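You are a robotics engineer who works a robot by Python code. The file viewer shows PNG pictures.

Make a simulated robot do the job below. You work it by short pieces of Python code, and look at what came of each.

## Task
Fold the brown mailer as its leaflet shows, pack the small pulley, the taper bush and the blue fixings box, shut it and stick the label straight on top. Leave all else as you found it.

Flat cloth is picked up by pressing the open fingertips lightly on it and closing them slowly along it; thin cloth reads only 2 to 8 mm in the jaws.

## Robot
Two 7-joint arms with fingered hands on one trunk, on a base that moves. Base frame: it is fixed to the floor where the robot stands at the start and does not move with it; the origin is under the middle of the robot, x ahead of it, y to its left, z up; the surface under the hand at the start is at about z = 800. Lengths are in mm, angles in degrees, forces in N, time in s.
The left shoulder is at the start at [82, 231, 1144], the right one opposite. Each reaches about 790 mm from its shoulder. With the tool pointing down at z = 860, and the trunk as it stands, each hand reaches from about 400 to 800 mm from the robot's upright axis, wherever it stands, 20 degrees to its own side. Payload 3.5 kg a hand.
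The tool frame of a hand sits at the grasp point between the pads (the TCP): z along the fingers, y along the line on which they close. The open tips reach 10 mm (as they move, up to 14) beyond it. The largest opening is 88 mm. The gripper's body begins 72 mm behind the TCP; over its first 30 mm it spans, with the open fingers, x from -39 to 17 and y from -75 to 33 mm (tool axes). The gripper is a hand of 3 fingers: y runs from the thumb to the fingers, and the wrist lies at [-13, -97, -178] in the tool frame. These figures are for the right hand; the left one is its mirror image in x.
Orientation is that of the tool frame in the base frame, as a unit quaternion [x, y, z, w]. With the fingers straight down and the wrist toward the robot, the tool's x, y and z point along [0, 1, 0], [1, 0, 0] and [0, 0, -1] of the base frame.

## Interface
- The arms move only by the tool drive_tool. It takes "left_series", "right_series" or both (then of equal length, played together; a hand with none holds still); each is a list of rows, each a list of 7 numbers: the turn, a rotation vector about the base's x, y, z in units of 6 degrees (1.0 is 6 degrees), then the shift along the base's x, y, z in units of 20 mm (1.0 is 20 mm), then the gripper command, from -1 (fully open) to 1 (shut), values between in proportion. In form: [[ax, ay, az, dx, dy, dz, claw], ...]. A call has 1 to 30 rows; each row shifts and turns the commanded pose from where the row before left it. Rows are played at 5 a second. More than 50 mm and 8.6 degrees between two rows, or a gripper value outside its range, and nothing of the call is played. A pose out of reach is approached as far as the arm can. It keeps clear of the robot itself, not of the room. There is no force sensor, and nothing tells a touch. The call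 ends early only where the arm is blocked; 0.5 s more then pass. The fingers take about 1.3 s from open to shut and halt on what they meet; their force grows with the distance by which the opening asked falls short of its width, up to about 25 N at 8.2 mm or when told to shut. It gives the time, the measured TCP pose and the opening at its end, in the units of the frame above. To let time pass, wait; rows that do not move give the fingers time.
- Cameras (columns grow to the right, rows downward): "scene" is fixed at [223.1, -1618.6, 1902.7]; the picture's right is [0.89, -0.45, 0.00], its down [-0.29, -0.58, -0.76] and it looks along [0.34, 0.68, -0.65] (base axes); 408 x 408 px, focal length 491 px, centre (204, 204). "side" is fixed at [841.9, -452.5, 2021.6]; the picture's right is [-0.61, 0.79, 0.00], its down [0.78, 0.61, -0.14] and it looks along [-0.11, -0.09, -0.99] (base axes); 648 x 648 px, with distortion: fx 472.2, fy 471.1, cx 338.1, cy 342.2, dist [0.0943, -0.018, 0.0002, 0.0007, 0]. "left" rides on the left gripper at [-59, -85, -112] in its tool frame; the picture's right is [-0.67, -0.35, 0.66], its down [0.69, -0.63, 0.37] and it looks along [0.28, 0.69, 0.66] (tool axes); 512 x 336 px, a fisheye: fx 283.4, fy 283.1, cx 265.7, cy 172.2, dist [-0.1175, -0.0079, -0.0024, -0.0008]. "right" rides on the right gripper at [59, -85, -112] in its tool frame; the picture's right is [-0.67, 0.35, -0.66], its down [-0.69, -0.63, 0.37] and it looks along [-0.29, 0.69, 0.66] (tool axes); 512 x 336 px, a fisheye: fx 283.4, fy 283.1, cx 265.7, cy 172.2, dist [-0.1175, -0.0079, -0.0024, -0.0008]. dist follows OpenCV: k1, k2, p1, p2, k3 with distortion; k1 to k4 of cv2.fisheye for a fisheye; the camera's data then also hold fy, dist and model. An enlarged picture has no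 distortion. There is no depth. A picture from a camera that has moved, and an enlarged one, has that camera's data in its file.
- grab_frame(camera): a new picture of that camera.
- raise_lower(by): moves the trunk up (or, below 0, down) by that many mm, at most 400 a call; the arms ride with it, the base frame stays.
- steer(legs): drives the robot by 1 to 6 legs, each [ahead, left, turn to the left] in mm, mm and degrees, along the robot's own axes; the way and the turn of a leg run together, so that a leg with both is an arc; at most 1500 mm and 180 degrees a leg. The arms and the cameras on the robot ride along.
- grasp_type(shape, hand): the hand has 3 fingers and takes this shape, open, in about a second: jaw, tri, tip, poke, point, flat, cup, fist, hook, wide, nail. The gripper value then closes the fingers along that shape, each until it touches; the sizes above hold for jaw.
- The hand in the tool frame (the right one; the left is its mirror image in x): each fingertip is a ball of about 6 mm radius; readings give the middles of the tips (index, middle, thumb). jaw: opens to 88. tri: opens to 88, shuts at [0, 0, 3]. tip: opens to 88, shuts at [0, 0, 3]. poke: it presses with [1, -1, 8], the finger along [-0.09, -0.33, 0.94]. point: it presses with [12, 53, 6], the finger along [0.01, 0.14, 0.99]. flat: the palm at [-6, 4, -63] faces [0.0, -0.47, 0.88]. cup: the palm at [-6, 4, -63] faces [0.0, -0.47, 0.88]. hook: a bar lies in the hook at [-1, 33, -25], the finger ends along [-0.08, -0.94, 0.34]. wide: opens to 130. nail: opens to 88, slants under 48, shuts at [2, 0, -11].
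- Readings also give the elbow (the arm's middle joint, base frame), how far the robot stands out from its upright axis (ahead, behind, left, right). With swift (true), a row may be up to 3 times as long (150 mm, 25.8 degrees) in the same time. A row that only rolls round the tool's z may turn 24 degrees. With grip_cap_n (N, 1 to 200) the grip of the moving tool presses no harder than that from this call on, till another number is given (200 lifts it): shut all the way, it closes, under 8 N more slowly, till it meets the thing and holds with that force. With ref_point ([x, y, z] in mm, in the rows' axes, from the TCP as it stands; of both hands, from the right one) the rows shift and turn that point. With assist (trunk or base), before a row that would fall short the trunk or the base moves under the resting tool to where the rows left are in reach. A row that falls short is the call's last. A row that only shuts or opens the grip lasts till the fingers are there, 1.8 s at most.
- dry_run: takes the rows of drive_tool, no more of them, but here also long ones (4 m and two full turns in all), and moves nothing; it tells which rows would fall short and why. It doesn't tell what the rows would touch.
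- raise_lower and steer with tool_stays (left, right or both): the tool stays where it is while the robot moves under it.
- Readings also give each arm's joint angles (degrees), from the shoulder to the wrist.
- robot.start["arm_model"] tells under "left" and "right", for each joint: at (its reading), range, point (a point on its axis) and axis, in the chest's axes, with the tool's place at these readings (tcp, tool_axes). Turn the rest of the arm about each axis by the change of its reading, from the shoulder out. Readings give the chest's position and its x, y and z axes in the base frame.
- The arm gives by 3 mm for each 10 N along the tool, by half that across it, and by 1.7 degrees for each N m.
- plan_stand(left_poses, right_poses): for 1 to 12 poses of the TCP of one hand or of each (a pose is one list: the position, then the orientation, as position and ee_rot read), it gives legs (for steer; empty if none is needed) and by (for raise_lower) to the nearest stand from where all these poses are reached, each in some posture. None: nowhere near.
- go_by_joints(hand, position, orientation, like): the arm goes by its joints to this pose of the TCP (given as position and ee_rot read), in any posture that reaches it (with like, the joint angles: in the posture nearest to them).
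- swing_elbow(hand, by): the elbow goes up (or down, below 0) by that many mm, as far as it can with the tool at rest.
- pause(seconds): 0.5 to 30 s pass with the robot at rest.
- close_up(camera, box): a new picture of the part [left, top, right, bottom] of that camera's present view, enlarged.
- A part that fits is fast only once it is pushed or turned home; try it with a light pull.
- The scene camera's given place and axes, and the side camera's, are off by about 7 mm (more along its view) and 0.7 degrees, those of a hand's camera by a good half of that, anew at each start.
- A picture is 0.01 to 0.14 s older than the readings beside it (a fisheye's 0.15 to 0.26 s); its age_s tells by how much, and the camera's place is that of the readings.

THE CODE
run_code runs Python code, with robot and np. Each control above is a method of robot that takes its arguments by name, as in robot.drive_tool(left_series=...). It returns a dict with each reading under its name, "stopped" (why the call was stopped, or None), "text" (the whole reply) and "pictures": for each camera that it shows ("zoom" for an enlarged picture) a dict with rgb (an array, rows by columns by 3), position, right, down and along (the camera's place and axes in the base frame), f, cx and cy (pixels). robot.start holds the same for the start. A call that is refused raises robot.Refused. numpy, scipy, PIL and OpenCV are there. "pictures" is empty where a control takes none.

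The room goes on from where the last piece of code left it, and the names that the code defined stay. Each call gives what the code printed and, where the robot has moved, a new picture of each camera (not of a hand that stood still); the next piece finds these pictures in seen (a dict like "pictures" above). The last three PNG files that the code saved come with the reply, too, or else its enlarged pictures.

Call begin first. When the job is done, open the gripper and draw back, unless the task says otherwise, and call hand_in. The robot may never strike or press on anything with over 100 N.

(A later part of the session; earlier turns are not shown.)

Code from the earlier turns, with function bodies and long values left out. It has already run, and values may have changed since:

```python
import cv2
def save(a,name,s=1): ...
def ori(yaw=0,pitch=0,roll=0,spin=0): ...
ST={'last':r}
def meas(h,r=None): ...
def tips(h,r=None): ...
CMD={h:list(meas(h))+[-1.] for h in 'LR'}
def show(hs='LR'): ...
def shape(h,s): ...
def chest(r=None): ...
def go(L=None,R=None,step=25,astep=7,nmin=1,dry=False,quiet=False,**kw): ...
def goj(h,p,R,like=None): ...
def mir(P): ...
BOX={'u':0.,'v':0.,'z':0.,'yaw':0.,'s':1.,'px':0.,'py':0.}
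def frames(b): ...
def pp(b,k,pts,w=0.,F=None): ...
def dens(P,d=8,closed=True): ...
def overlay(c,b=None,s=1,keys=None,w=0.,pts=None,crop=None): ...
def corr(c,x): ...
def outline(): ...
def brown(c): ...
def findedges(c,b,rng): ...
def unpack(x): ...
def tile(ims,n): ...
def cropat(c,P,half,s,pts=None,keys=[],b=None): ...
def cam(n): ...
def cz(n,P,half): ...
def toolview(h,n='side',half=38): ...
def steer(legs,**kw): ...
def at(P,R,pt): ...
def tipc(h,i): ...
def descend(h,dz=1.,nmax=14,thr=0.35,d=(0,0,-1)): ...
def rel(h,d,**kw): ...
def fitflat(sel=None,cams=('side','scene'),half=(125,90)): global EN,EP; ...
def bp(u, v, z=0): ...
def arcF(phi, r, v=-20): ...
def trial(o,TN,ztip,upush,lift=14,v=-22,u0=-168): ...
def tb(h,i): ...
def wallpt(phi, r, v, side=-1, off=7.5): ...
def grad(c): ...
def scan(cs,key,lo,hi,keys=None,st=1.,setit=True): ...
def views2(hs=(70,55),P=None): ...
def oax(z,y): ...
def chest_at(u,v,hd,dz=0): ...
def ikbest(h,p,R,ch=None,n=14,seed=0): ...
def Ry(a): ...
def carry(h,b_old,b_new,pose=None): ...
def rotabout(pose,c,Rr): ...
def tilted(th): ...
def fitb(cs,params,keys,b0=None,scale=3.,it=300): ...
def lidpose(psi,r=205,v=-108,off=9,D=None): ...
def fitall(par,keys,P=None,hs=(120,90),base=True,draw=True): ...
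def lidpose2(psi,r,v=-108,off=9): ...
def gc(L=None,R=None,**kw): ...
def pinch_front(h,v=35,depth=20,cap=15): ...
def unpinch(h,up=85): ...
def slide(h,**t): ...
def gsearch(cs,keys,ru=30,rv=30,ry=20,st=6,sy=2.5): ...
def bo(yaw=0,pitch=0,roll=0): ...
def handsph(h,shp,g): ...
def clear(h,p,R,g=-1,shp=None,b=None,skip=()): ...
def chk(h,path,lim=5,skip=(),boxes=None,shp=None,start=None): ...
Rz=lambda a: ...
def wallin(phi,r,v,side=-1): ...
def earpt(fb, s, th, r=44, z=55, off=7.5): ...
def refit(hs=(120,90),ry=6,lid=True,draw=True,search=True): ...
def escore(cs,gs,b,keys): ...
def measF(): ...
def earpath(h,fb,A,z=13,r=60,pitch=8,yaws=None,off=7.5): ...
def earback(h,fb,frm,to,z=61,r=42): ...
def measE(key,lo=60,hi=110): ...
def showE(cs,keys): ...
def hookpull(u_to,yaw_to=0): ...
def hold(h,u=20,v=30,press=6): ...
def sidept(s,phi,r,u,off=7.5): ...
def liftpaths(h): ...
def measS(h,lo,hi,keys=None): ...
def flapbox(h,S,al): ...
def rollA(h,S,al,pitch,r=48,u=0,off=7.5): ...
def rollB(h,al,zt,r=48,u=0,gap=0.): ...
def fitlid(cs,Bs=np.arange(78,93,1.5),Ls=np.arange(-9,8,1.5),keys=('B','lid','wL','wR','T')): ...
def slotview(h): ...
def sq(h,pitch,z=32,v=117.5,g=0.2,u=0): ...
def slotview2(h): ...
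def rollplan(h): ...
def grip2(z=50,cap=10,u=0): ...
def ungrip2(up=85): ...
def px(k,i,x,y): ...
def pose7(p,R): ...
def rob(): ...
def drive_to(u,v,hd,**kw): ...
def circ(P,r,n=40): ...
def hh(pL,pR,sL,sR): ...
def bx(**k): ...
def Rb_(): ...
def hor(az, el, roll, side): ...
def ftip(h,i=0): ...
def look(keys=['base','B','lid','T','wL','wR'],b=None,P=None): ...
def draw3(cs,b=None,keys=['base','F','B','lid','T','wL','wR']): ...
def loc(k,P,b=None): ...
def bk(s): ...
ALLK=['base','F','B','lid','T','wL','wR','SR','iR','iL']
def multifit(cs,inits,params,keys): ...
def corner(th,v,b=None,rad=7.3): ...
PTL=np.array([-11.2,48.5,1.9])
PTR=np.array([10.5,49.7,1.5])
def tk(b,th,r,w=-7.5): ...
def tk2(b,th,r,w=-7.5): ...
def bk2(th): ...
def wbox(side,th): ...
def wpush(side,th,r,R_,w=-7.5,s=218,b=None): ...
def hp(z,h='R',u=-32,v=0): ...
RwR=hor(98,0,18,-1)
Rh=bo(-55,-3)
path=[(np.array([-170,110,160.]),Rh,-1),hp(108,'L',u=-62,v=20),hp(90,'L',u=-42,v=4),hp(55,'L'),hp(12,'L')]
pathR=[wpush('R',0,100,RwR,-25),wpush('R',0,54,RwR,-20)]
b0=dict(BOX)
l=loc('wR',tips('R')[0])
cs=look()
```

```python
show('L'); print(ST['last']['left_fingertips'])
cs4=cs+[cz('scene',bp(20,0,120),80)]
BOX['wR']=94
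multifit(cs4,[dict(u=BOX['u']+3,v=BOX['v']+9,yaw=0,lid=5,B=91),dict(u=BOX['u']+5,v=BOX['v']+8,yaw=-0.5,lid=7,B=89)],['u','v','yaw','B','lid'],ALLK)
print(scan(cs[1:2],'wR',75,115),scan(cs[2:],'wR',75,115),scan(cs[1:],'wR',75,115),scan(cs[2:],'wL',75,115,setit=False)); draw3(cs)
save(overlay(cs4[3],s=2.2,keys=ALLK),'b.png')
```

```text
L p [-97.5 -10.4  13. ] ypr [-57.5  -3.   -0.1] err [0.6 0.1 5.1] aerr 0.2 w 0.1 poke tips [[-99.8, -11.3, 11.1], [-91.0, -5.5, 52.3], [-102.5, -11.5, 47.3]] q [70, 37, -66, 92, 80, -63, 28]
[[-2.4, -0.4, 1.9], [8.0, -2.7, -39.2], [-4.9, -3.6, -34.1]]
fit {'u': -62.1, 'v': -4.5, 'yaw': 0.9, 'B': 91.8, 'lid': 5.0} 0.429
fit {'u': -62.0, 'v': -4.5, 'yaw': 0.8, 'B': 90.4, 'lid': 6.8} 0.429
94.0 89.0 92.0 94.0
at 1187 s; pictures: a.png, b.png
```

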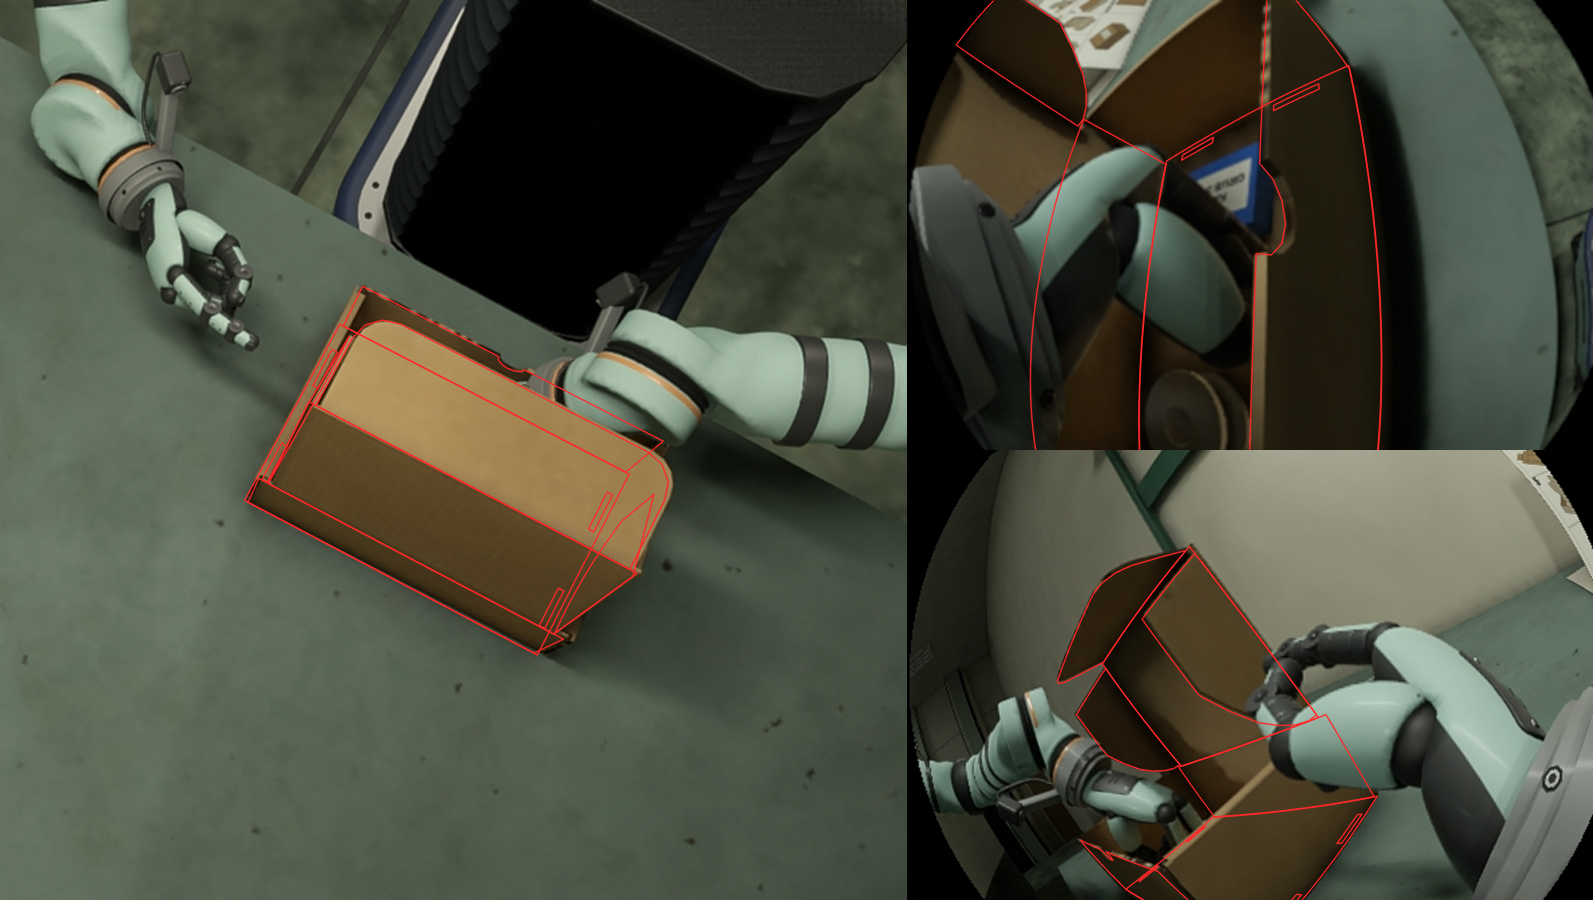

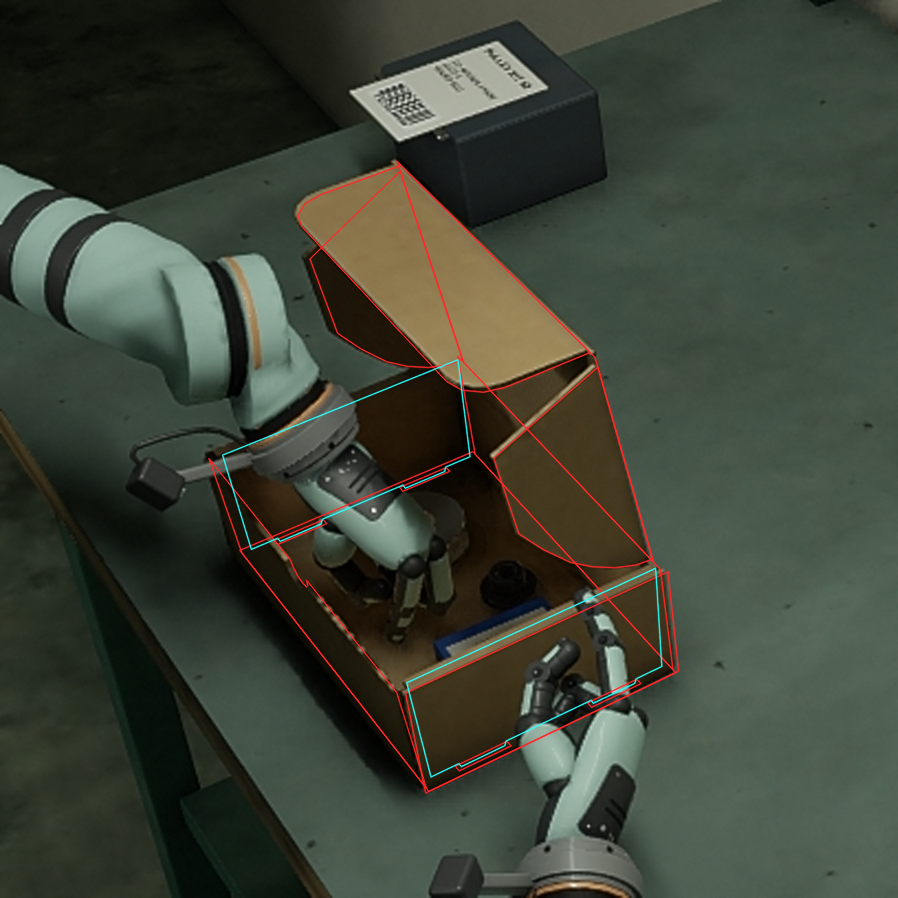

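```python
BOX.update(wR=93,wL=94)
p=CMD['L'][0]; Rh0=CMD['L'][1]; Rh=bo(-55,-3)
pathL=[(p+[0,0,14],Rh0,-1),hp(55,'L',u=-34),hp(90,'L',u=-42,v=4),hp(108,'L',u=-62,v=20),(np.array([-170,130,150.]),Rh,-1)]
chk('L',pathL,lim=14); gc(L=pathL,step=18)
shape('L','point')
RB=Rb_()*ori(50,-10,0)
pathR=[(np.array([-110,-260,200.]),hor(85,-15,20,-1),-1)]
gc(R=pathR)
r=go(R=[(np.array([-110,-240,280.]),RB,-1),at(pp(BOX,'lid',[(296,0)],-22)[0]+[0,0,60],RB,PTR)+(-1,)],dry=True,step=45,astep=8.4)
```

```text
near L {'ixtip/base': (4, 0), 'th1/F': (10, 0), 'ixtip/table': (7, 0), 'wrist/T': (9, 1), 'flange/T': (8, 2)}
L p [-168.9  129.5  151.7] ypr [-54.4  -3.2  -0. ] err [ 1.1 -0.5  1.7] aerr 0.3 w 0.1 poke tips [[-169.9, 127.6, 149.3], [-162.7, 134.6, 191.0], [-173.9, 128.0, 186.0]] q [72, 73, -55, 124, 102, -70, 33]
R p [-108.1 -260.   197.6] ypr [ 1.1 19.2 74.2] err [ 1.9  0.  -2.4] aerr 0.1 w 0.0 point tips [[-61.5, -256.3, 224.4], [-114.8, -308.7, 200.9], [-90.0, -277.3, 225.7]] q [49, 90, -62, 107, 34, 37, 93]
16 ['every row is in reach']
at 1194 s; pictures: scene, right, left, side
```

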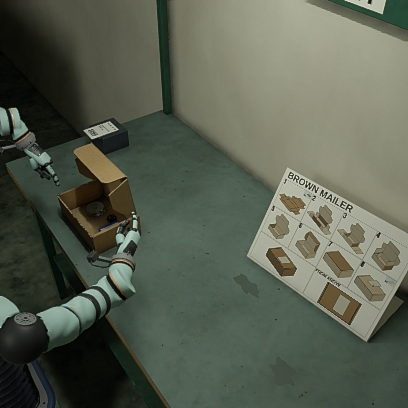

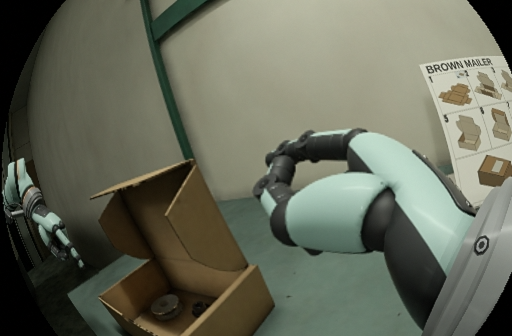

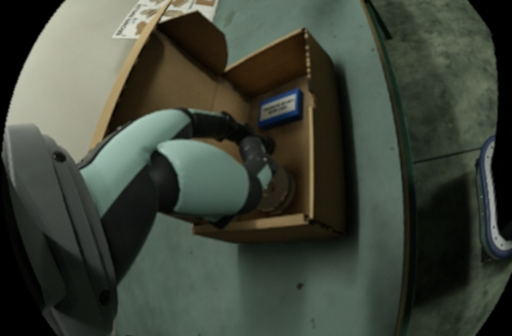

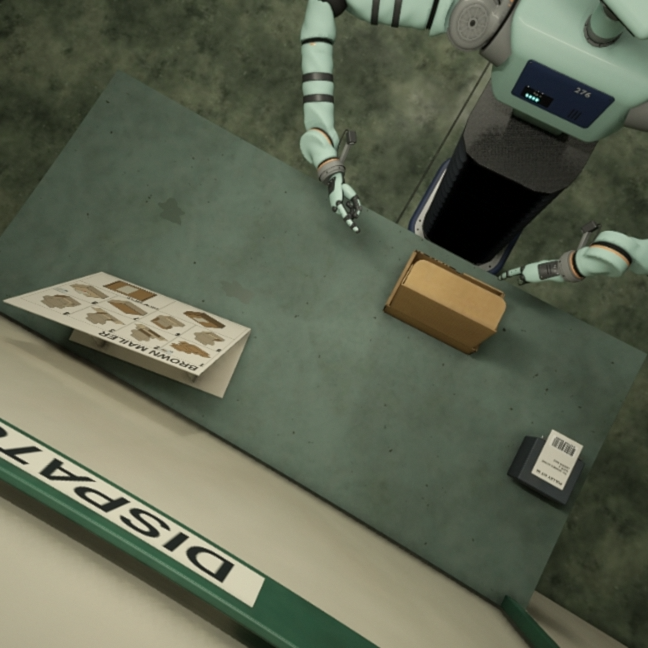

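```python
def lp_(lid,s,w=-7.5,v=0,R_=None,b=None):
    return at(pp(dict(b or BOX,lid=lid),'lid',[(155.5+s,v)],w)[0],R_ or RB,PTR)+(-1,)
pathR=[(np.array([-110,-240,280.]),RB,-1),(lp_(BOX['lid'],141,-20)[0]+[0,0,55],RB,-1),lp_(BOX['lid'],141,-20)]
chk('R',pathR,lim=15); gc(R=pathR)
RA=hor(-48,-10,10,1)
pathL=[(np.array([-200,120,140.]),RA,-1),at(bp(-135,10,105),RA,PTL)+(-1,)]
chk('L',pathL,lim=20); gc(L=pathL)
cs=look(); cs4=cs+[cz('scene',bp(20,0,120),80)]
multifit(cs4,[{}],['u','v','yaw','B','lid','T'],ALLK); print([scan(cs[1:],k,80,110,setit=False) for k in ('wL','wR','F')]); draw3(cs)
```

```text
near R {'thtip/lid': (13, 2), 'ixtip/lid': (14, 2), 'thtip/T': (12, 2)}
R p [ -1.3 -47.8 230.6] ypr [50.6 -9.8  0.3] err [ 3.9 -0.1 -1.2] aerr 0.4 w 0.0 point tips [[23.9, -1.0, 221.7], [6.3, -51.3, 279.2], [5.9, -15.5, 248.6]] q [117, 39, -98, 65, -78, 66, 156]
near L {}
L p [-235.   -23.2   87.1] ypr [ 41.1   9.6 -79.9] err [-0.7  0.4  0.9] aerr 0.2 w 80.6 point tips [[-196.9, 7.2, 107.6], [-271.3, 9.6, 86.5], [-231.2, 6.5, 110.5]] q [-6, 8, -48, 126, -55, -46, 144]
fit {'u': -63.4, 'v': -4.6, 'yaw': 0.9, 'B': 90.2, 'lid': 6.5, 'T': 80.7} 0.447
[108.0, 92.0, 88.0]
at 1206 s; pictures: scene, right, left, side, a.png
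```

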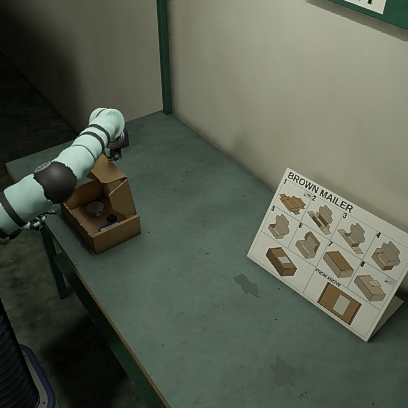

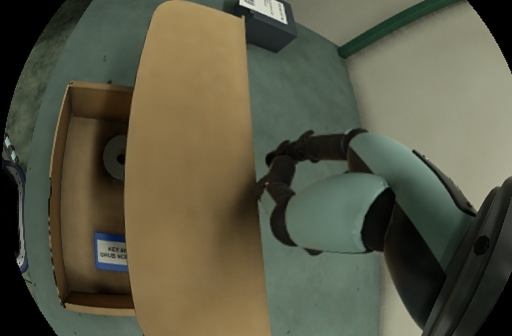

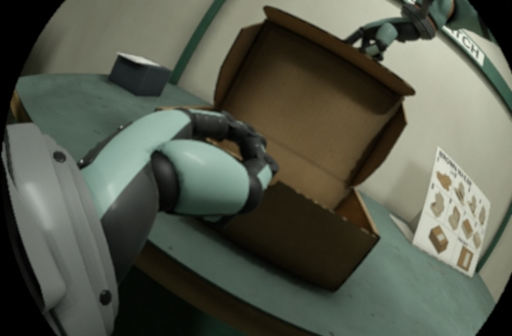

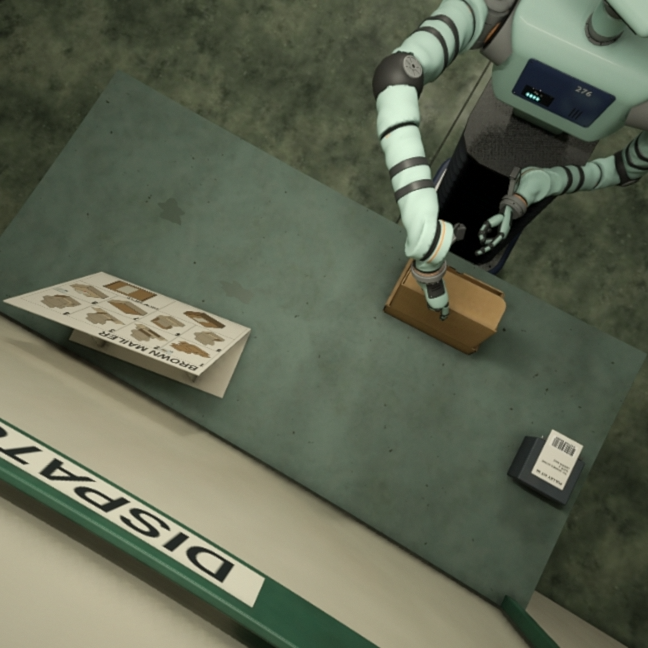

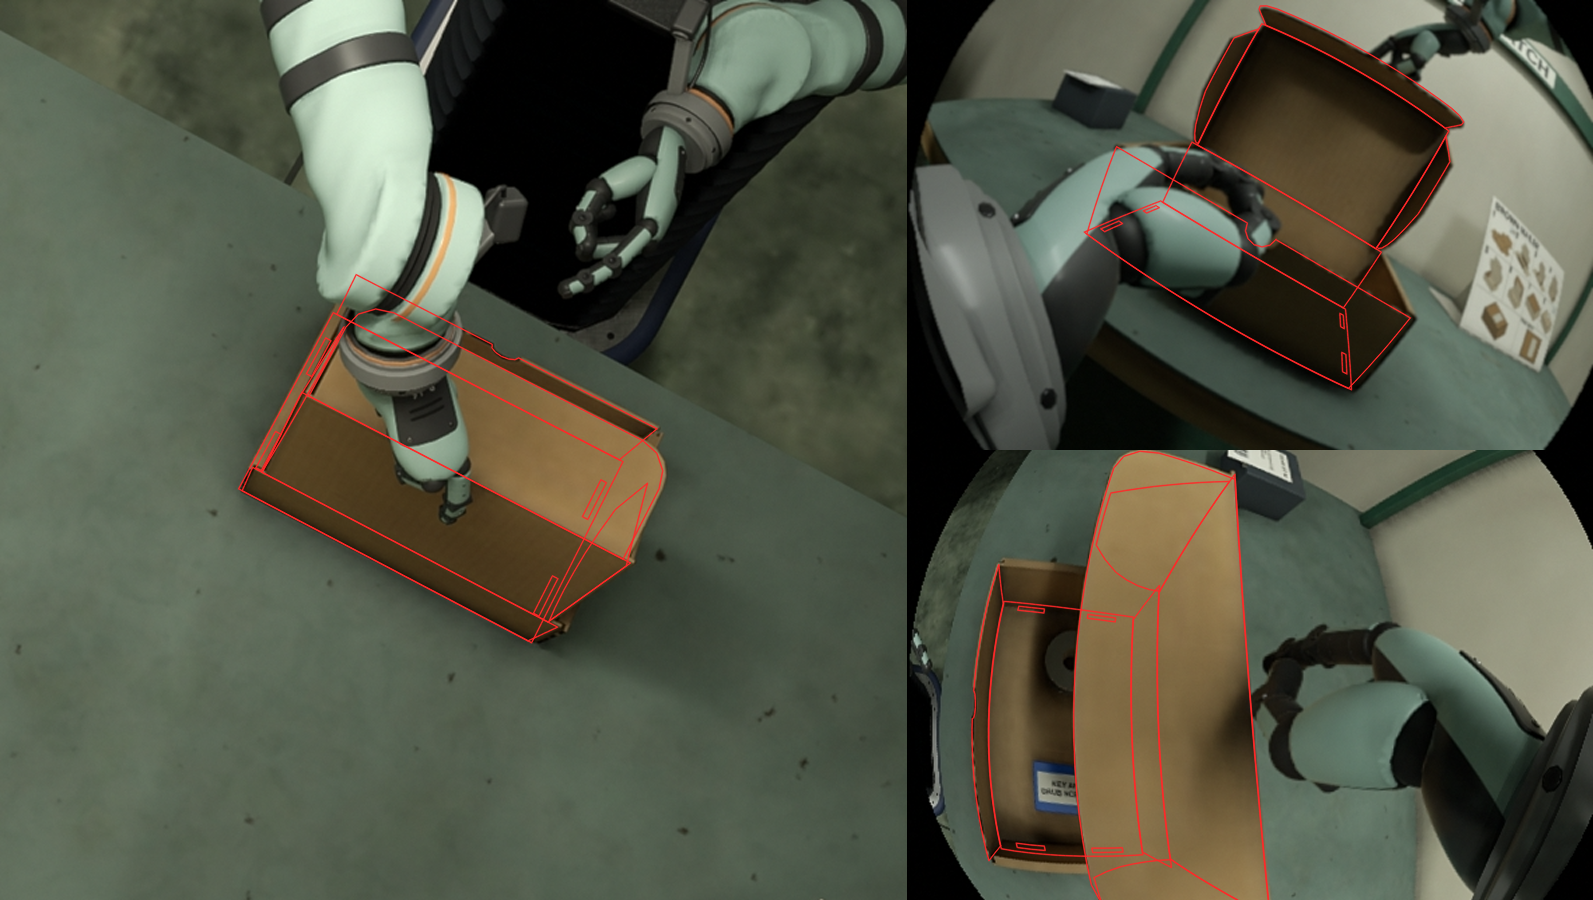

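```python
RB2=Rb_()*ori(68,-8,0)
eR=np.array([-3,-2,0.])
def lq(lid,s,R_=RB2,w=-7.5,v=0,b=None):
    p=lp_(lid,s,w,v,R_,b); return (p[0]+eR,p[1],-1)
r=go(R=[lq(7,141,RB),lq(20,137),lq(38,130),lq(55,120),lq(58,60),lq(88,130)],dry=True,step=45)
gc(R=[lq(7,141,RB),lq(14,139,Rb_()*ori(56,-9)),lq(22,136,Rb_()*ori(62,-8)),lq(30,133),lq(38,130)],step=6)
cs=look(); cs4=cs+[cz('scene',bp(20,0,120),80)]
multifit(cs4,[dict(lid=37),dict(lid=31,u=BOX['u']-12)],['u','v','yaw','B','lid','T'],ALLK); draw3(cs); print(loc('lid',tips('R')[0]))
```

```text
10 ['every row is in reach']
R p [-69.8 -56.1 193.8] ypr [68.8 -7.6  0.1] err [ 1.3 -0.  -0.6] aerr 0.4 w 0.0 point tips [[-60.4, -3.5, 186.9], [-62.3, -58.7, 242.5], [-73.4, -23.8, 212.9]] q [112, 49, -95, 86, -77, 59, 148]
fit {'u': -63.5, 'v': -3.6, 'yaw': 1.2, 'B': 91.4, 'lid': 35.5, 'T': 80.1} 0.413
fit {'u': -67.2, 'v': -4.8, 'yaw': 1.0, 'B': 88.4, 'lid': 38.6, 'T': 78.5} 0.41
[285.4   0.1  -6.4]
at 1210 s; pictures: scene, right, side, a.png
```

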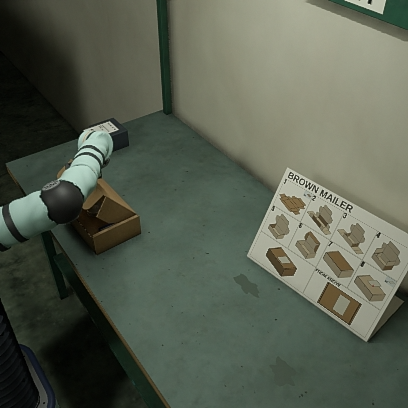

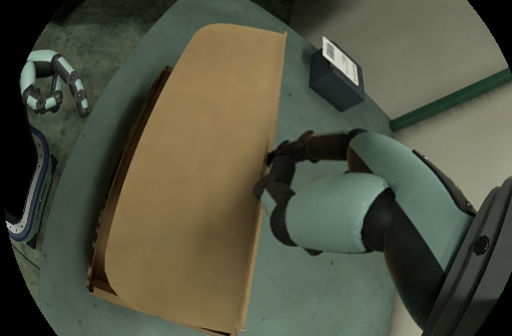

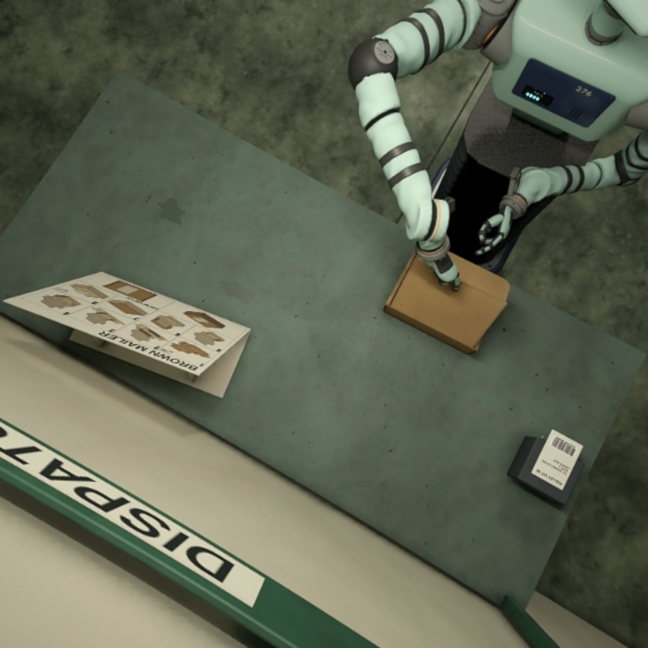

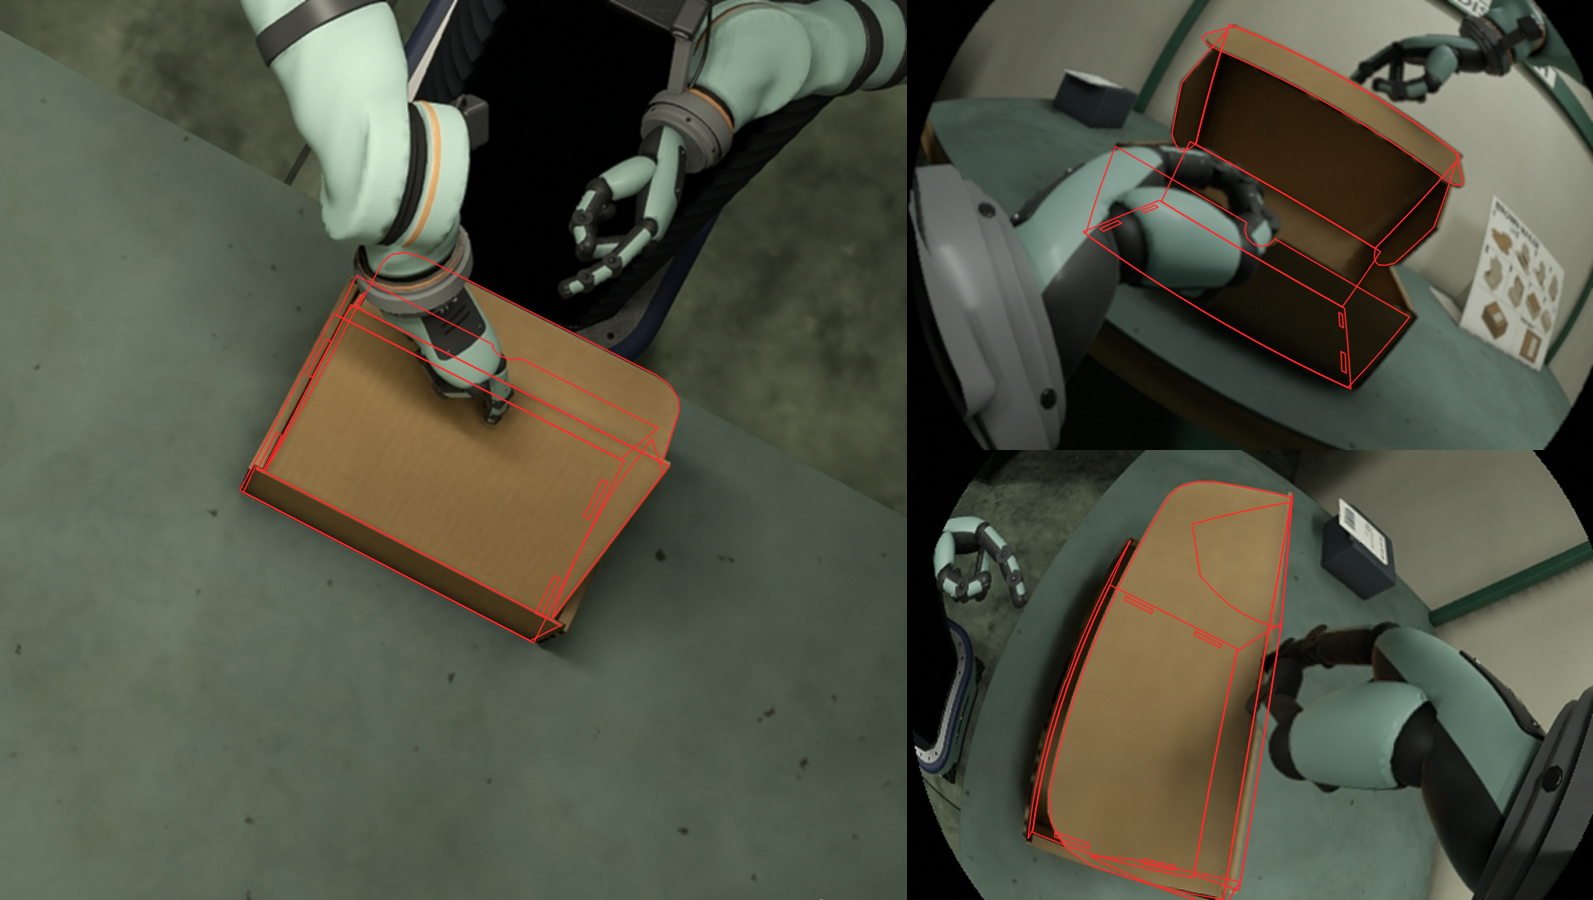

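```python
BOX.update(B=90.5,lid=36.5,u=-64.2,v=-4,yaw=1.1)
eR=np.array([-2,-2,0.])
path=[lq(46,124),lq(52,112),lq(54,90),lq(55,62)]
chk('R',path,lim=10,boxes=[bx(lid=a) for a in (46,52,54,55)])
gc(R=path,step=6)
cs=look(); cs4=cs+[cz('scene',bp(0,0,100),55)]
multifit(cs4,[dict(lid=54),dict(lid=50,u=BOX['u']-4)],['u','v','yaw','B','lid','T'],ALLK); draw3(cs); print(loc('lid',tips('R')[0]))
save(cs4[3]['rgb'],'b.png',2)
```

```text
near R {'ixtip/lid': (0, 0)}
R p [-40.3 -54.9 128.1] ypr [68.9 -7.6  0.2] err [ 3.2  0.  -0.8] aerr 0.4 w 0.0 point tips [[-31.6, -0.4, 121.8], [-32.7, -57.5, 176.8], [-43.9, -22.6, 147.2]] q [104, 43, -95, 77, -78, 55, 143]
fit {'u': -64.1, 'v': -4.3, 'yaw': 1.3, 'B': 91.1, 'lid': 52.7, 'T': 81.7} 0.367
fit {'u': -64.7, 'v': -4.5, 'yaw': 1.2, 'B': 90.6, 'lid': 53.2, 'T': 81.4} 0.364
[216.2   3.2  -8.4]
at 1213 s; pictures: scene, right, side, a.png, b.png
```

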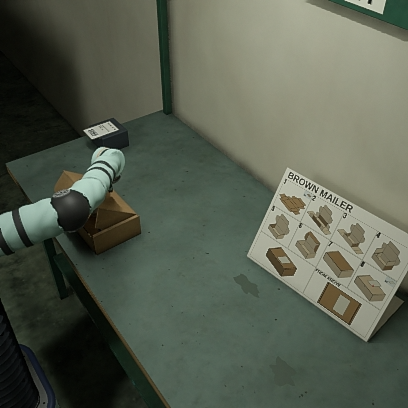

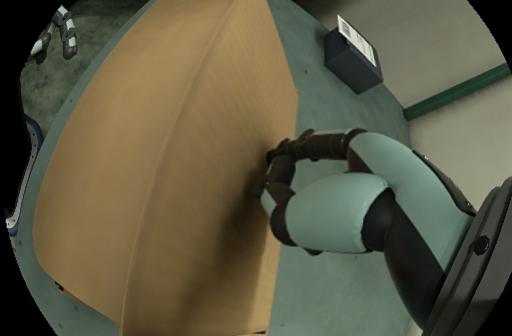

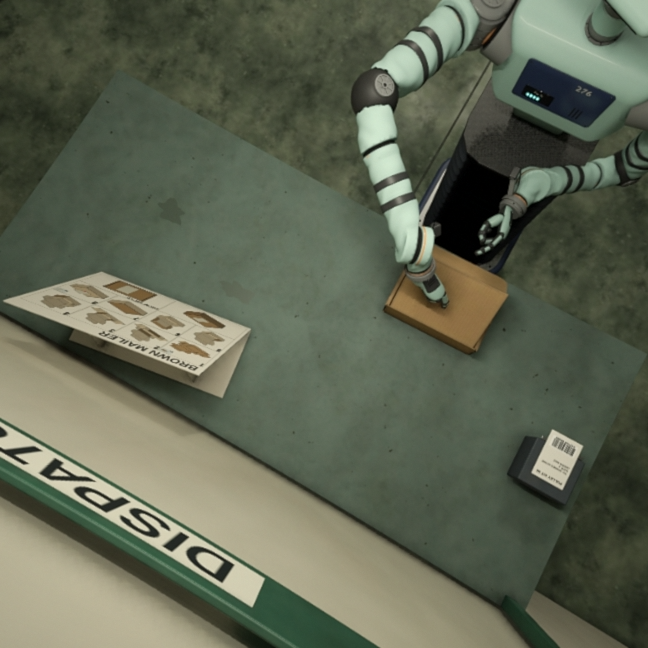

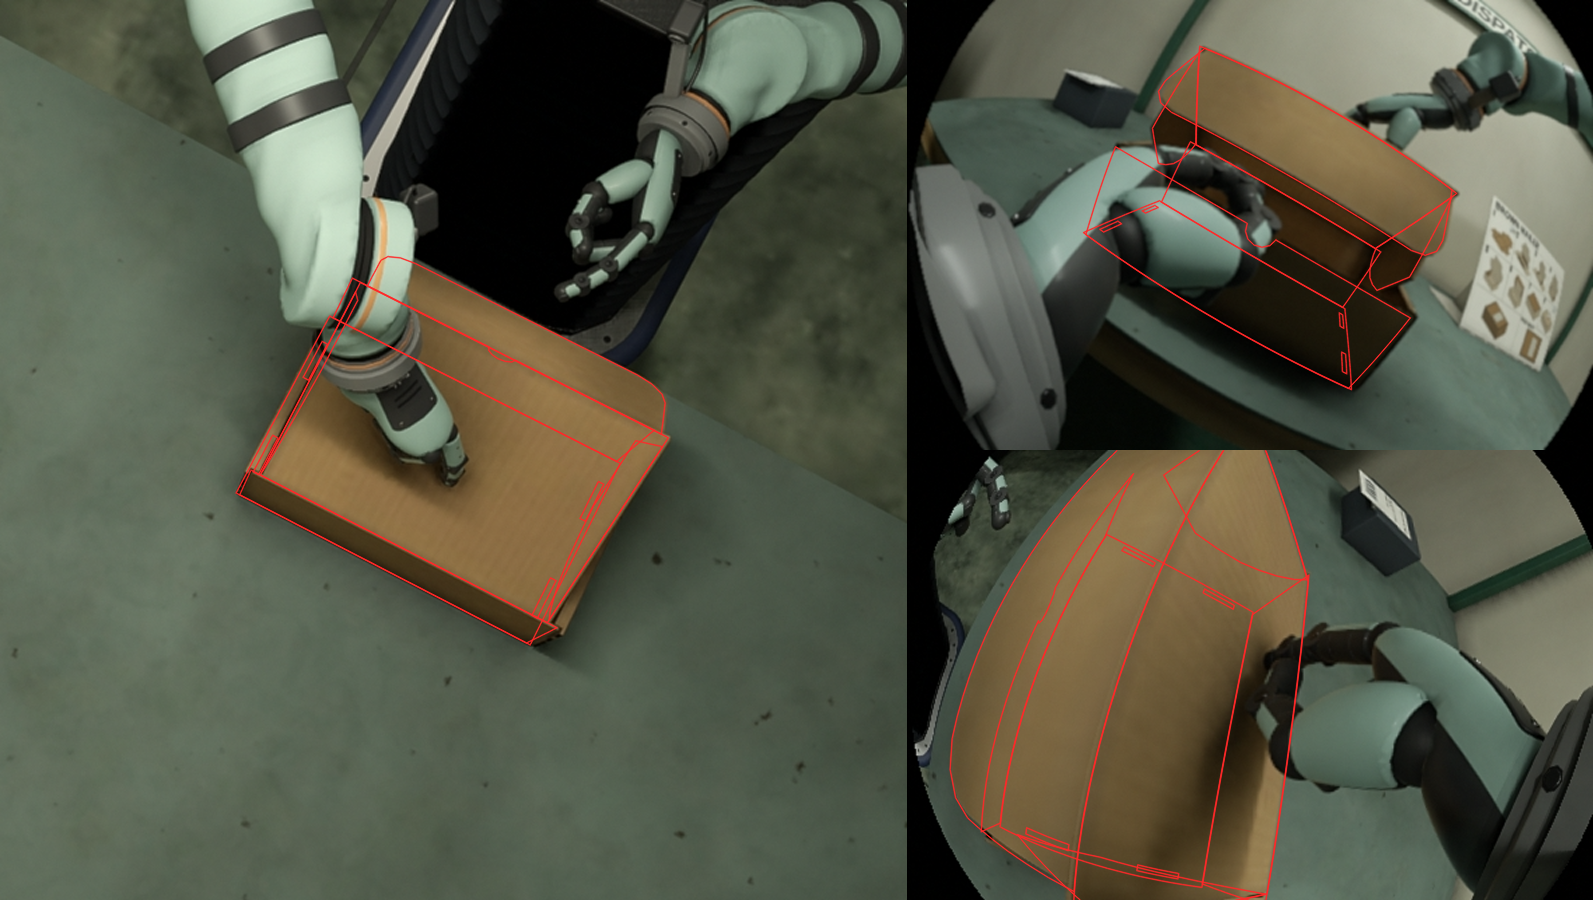

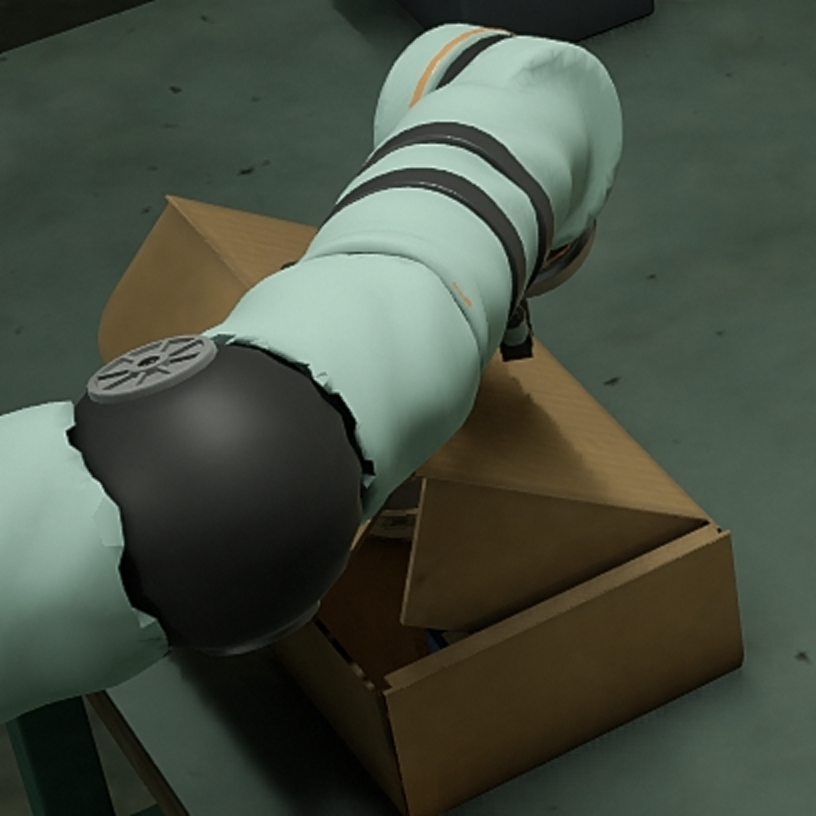

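```python
BOX.update(B=90.7,lid=53.1,T=81.5,u=-64.4,v=-4.4,yaw=1.2,F=87.5)
eL=np.array([0.5,0,-1.])
def tq(lid,T,r,w=-7.5,v=2):
    return (at(pp(bx(lid=lid,T=T),'T',[(309+r,v)],w)[0],RA,PTL)[0]+eL,RA,-1)
gc(L=[tq(53,81.5,46,-35),tq(53,81.5,46,-13)],step=15)
pl=[tq(53.2,81.5,46),tq(54,90,46),tq(55.5,99,46),tq(57,108,46)]; pr=[lq(a+1.8,62) for a in (53.2,54,55.5,57)]
chk('L',pl,lim=10,boxes=[bx(lid=a,T=t) for a,t in ((53.2,81.5),(54,90),(55.5,99),(57,108))])
gc(L=pl,R=pr,step=4)
cs=look(); cs4=cs+[cz('scene',bp(0,0,100),55)]
multifit(cs4,[dict(lid=57,T=106),dict(lid=58,T=100,u=BOX['u']+4)],['u','v','yaw','B','lid','T'],ALLK); draw3(cs); print(loc('lid',tips('R')[0]),loc('T',tips('L')[0]))
```

```text
L p [-189.5  -30.2  126.9] ypr [ 41.2   9.7 -79.9] err [-0.   1.3  0.1] aerr 0.2 w 80.6 point tips [[-151.4, 0.3, 147.4], [-225.9, 2.6, 126.3], [-185.8, -0.5, 150.3]] q [4, 4, -44, 126, -40, -53, 134]
near L {'ixtip/T': (-3, 3)}
L p [-173.   -31.3   99.1] ypr [ 41.2  10.  -79.9] err [-0.5 -0.1  0.5] aerr 0.3 w 80.6 point tips [[-135.1, 0.5, 119.4], [-209.4, 1.5, 98.4], [-169.4, -1.6, 122.6]] q [5, 4, -42, 120, -44, -47, 138]
R p [-44.7 -55.5 124.5] ypr [68.9 -7.7  0.1] err [ 2.  -0.2 -1. ] aerr 0.3 w 80.5 point tips [[-36.2, -3.3, 115.9], [-37.2, -58.0, 173.2], [-48.4, -23.2, 143.5]] q [104, 43, -96, 78, -78, 54, 144]
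fit {'u': -63.5, 'v': -5.2, 'yaw': 1.0, 'B': 91.5, 'lid': 57.4, 'T': 107.0} 0.394
fit {'u': -62.5, 'v': -4.9, 'yaw': 0.9, 'B': 92.6, 'lid': 55.8, 'T': 102.4} 0.387
[216.2   1.4  -6.2] [350.8   6.9  -6. ]
at 1218 s; pictures: scene, right, left, side, a.png
```

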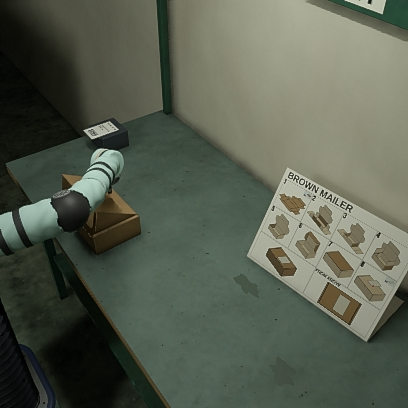

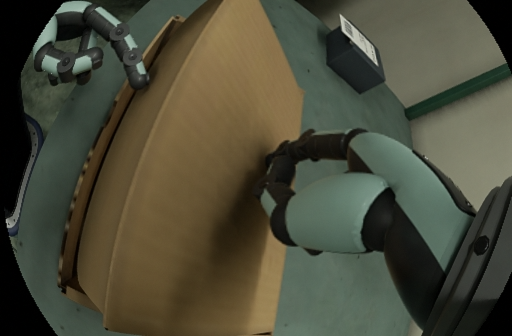

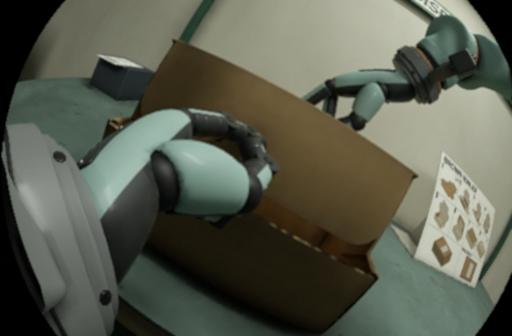

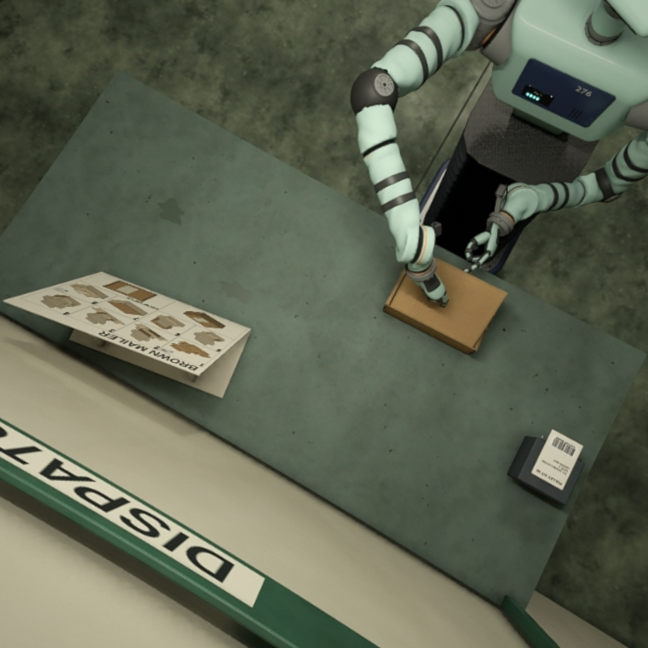

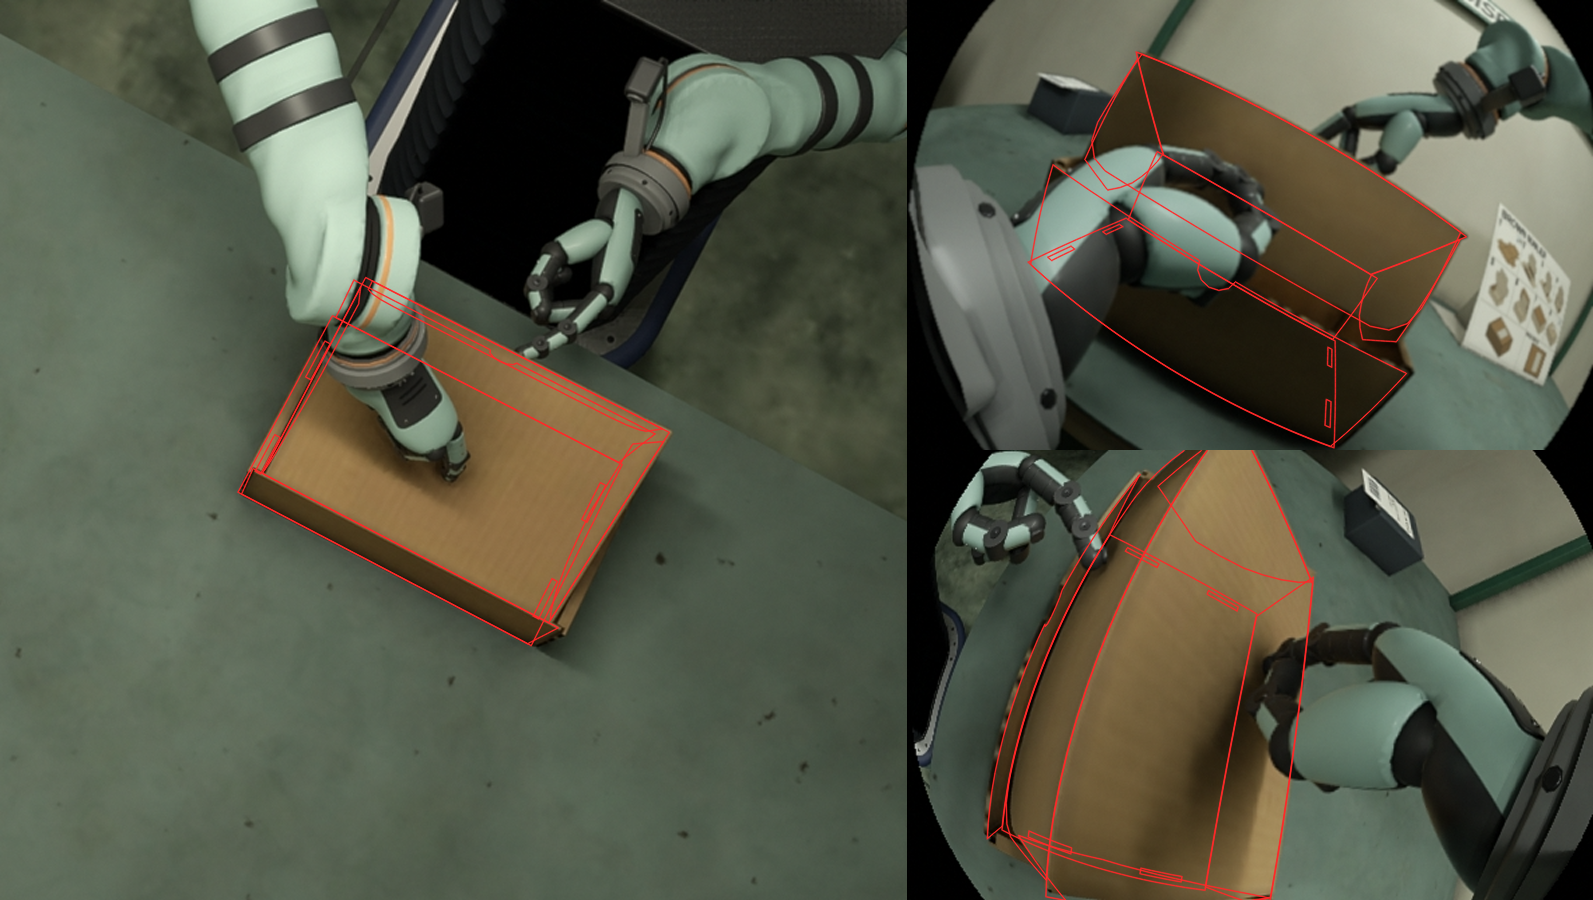

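```python
bS=dict(BOX); BOX.update(B=90.7,u=-64.4,v=-4.4,yaw=1.2)
A=(60,63,66,68.5)
pl=[tq(a,108,46) for a in A]; pr=[lq(a+1.8,63) for a in A]
chk('L',pl,lim=10,boxes=[bx(lid=a+1,T=108) for a in A])
gc(L=pl,R=pr,step=3)
cs=look(); cs4=cs+[cz('scene',bp(0,0,100),55)]
multifit(cs4,[dict(lid=69.5,T=108),dict(lid=66,T=106)],['u','v','yaw','B','lid','T'],ALLK); draw3(cs); print(loc('lid',tips('R')[0]),loc('T',tips('L')[0]))
save(tile([cv2.resize(cs[1]['rgb'],None,fx=1.8,fy=1.8),cv2.resize(cs[2]['rgb'],None,fx=1.8,fy=1.8)],2),'b.png')
```

```text
near L {'ixtip/T': (-3, 0), 'ix2/F': (7, 3), 'ixtip/F': (5, 3)}
L p [-177.1  -30.7   69.7] ypr [ 41.2  10.  -79.9] err [0.3 0.6 1.5] aerr 0.3 w 80.6 point tips [[-138.6, 0.0, 89.0], [-213.4, 2.1, 69.0], [-173.5, -1.0, 93.2]] q [3, 5, -42, 115, -53, -43, 145]
R p [-52.  -56.5 114.2] ypr [68.9 -7.7  0.2] err [ 2.2 -1.  -1. ] aerr 0.3 w 0.0 point tips [[-44.4, -2.6, 106.7], [-44.5, -59.0, 162.9], [-55.7, -24.1, 133.2]] q [104, 44, -96, 80, -79, 52, 146]
fit {'u': -63.3, 'v': -4.3, 'yaw': 0.9, 'B': 91.1, 'lid': 68.2, 'T': 108.4} 0.364
fit {'u': -63.3, 'v': -4.4, 'yaw': 1.0, 'B': 91.1, 'lid': 67.7, 'T': 106.9} 0.363
[219.1   1.4  -5.5] [353.6   5.6  -6.2]
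at 1221 s; pictures: scene, right, left, side, a.png, b.png
```

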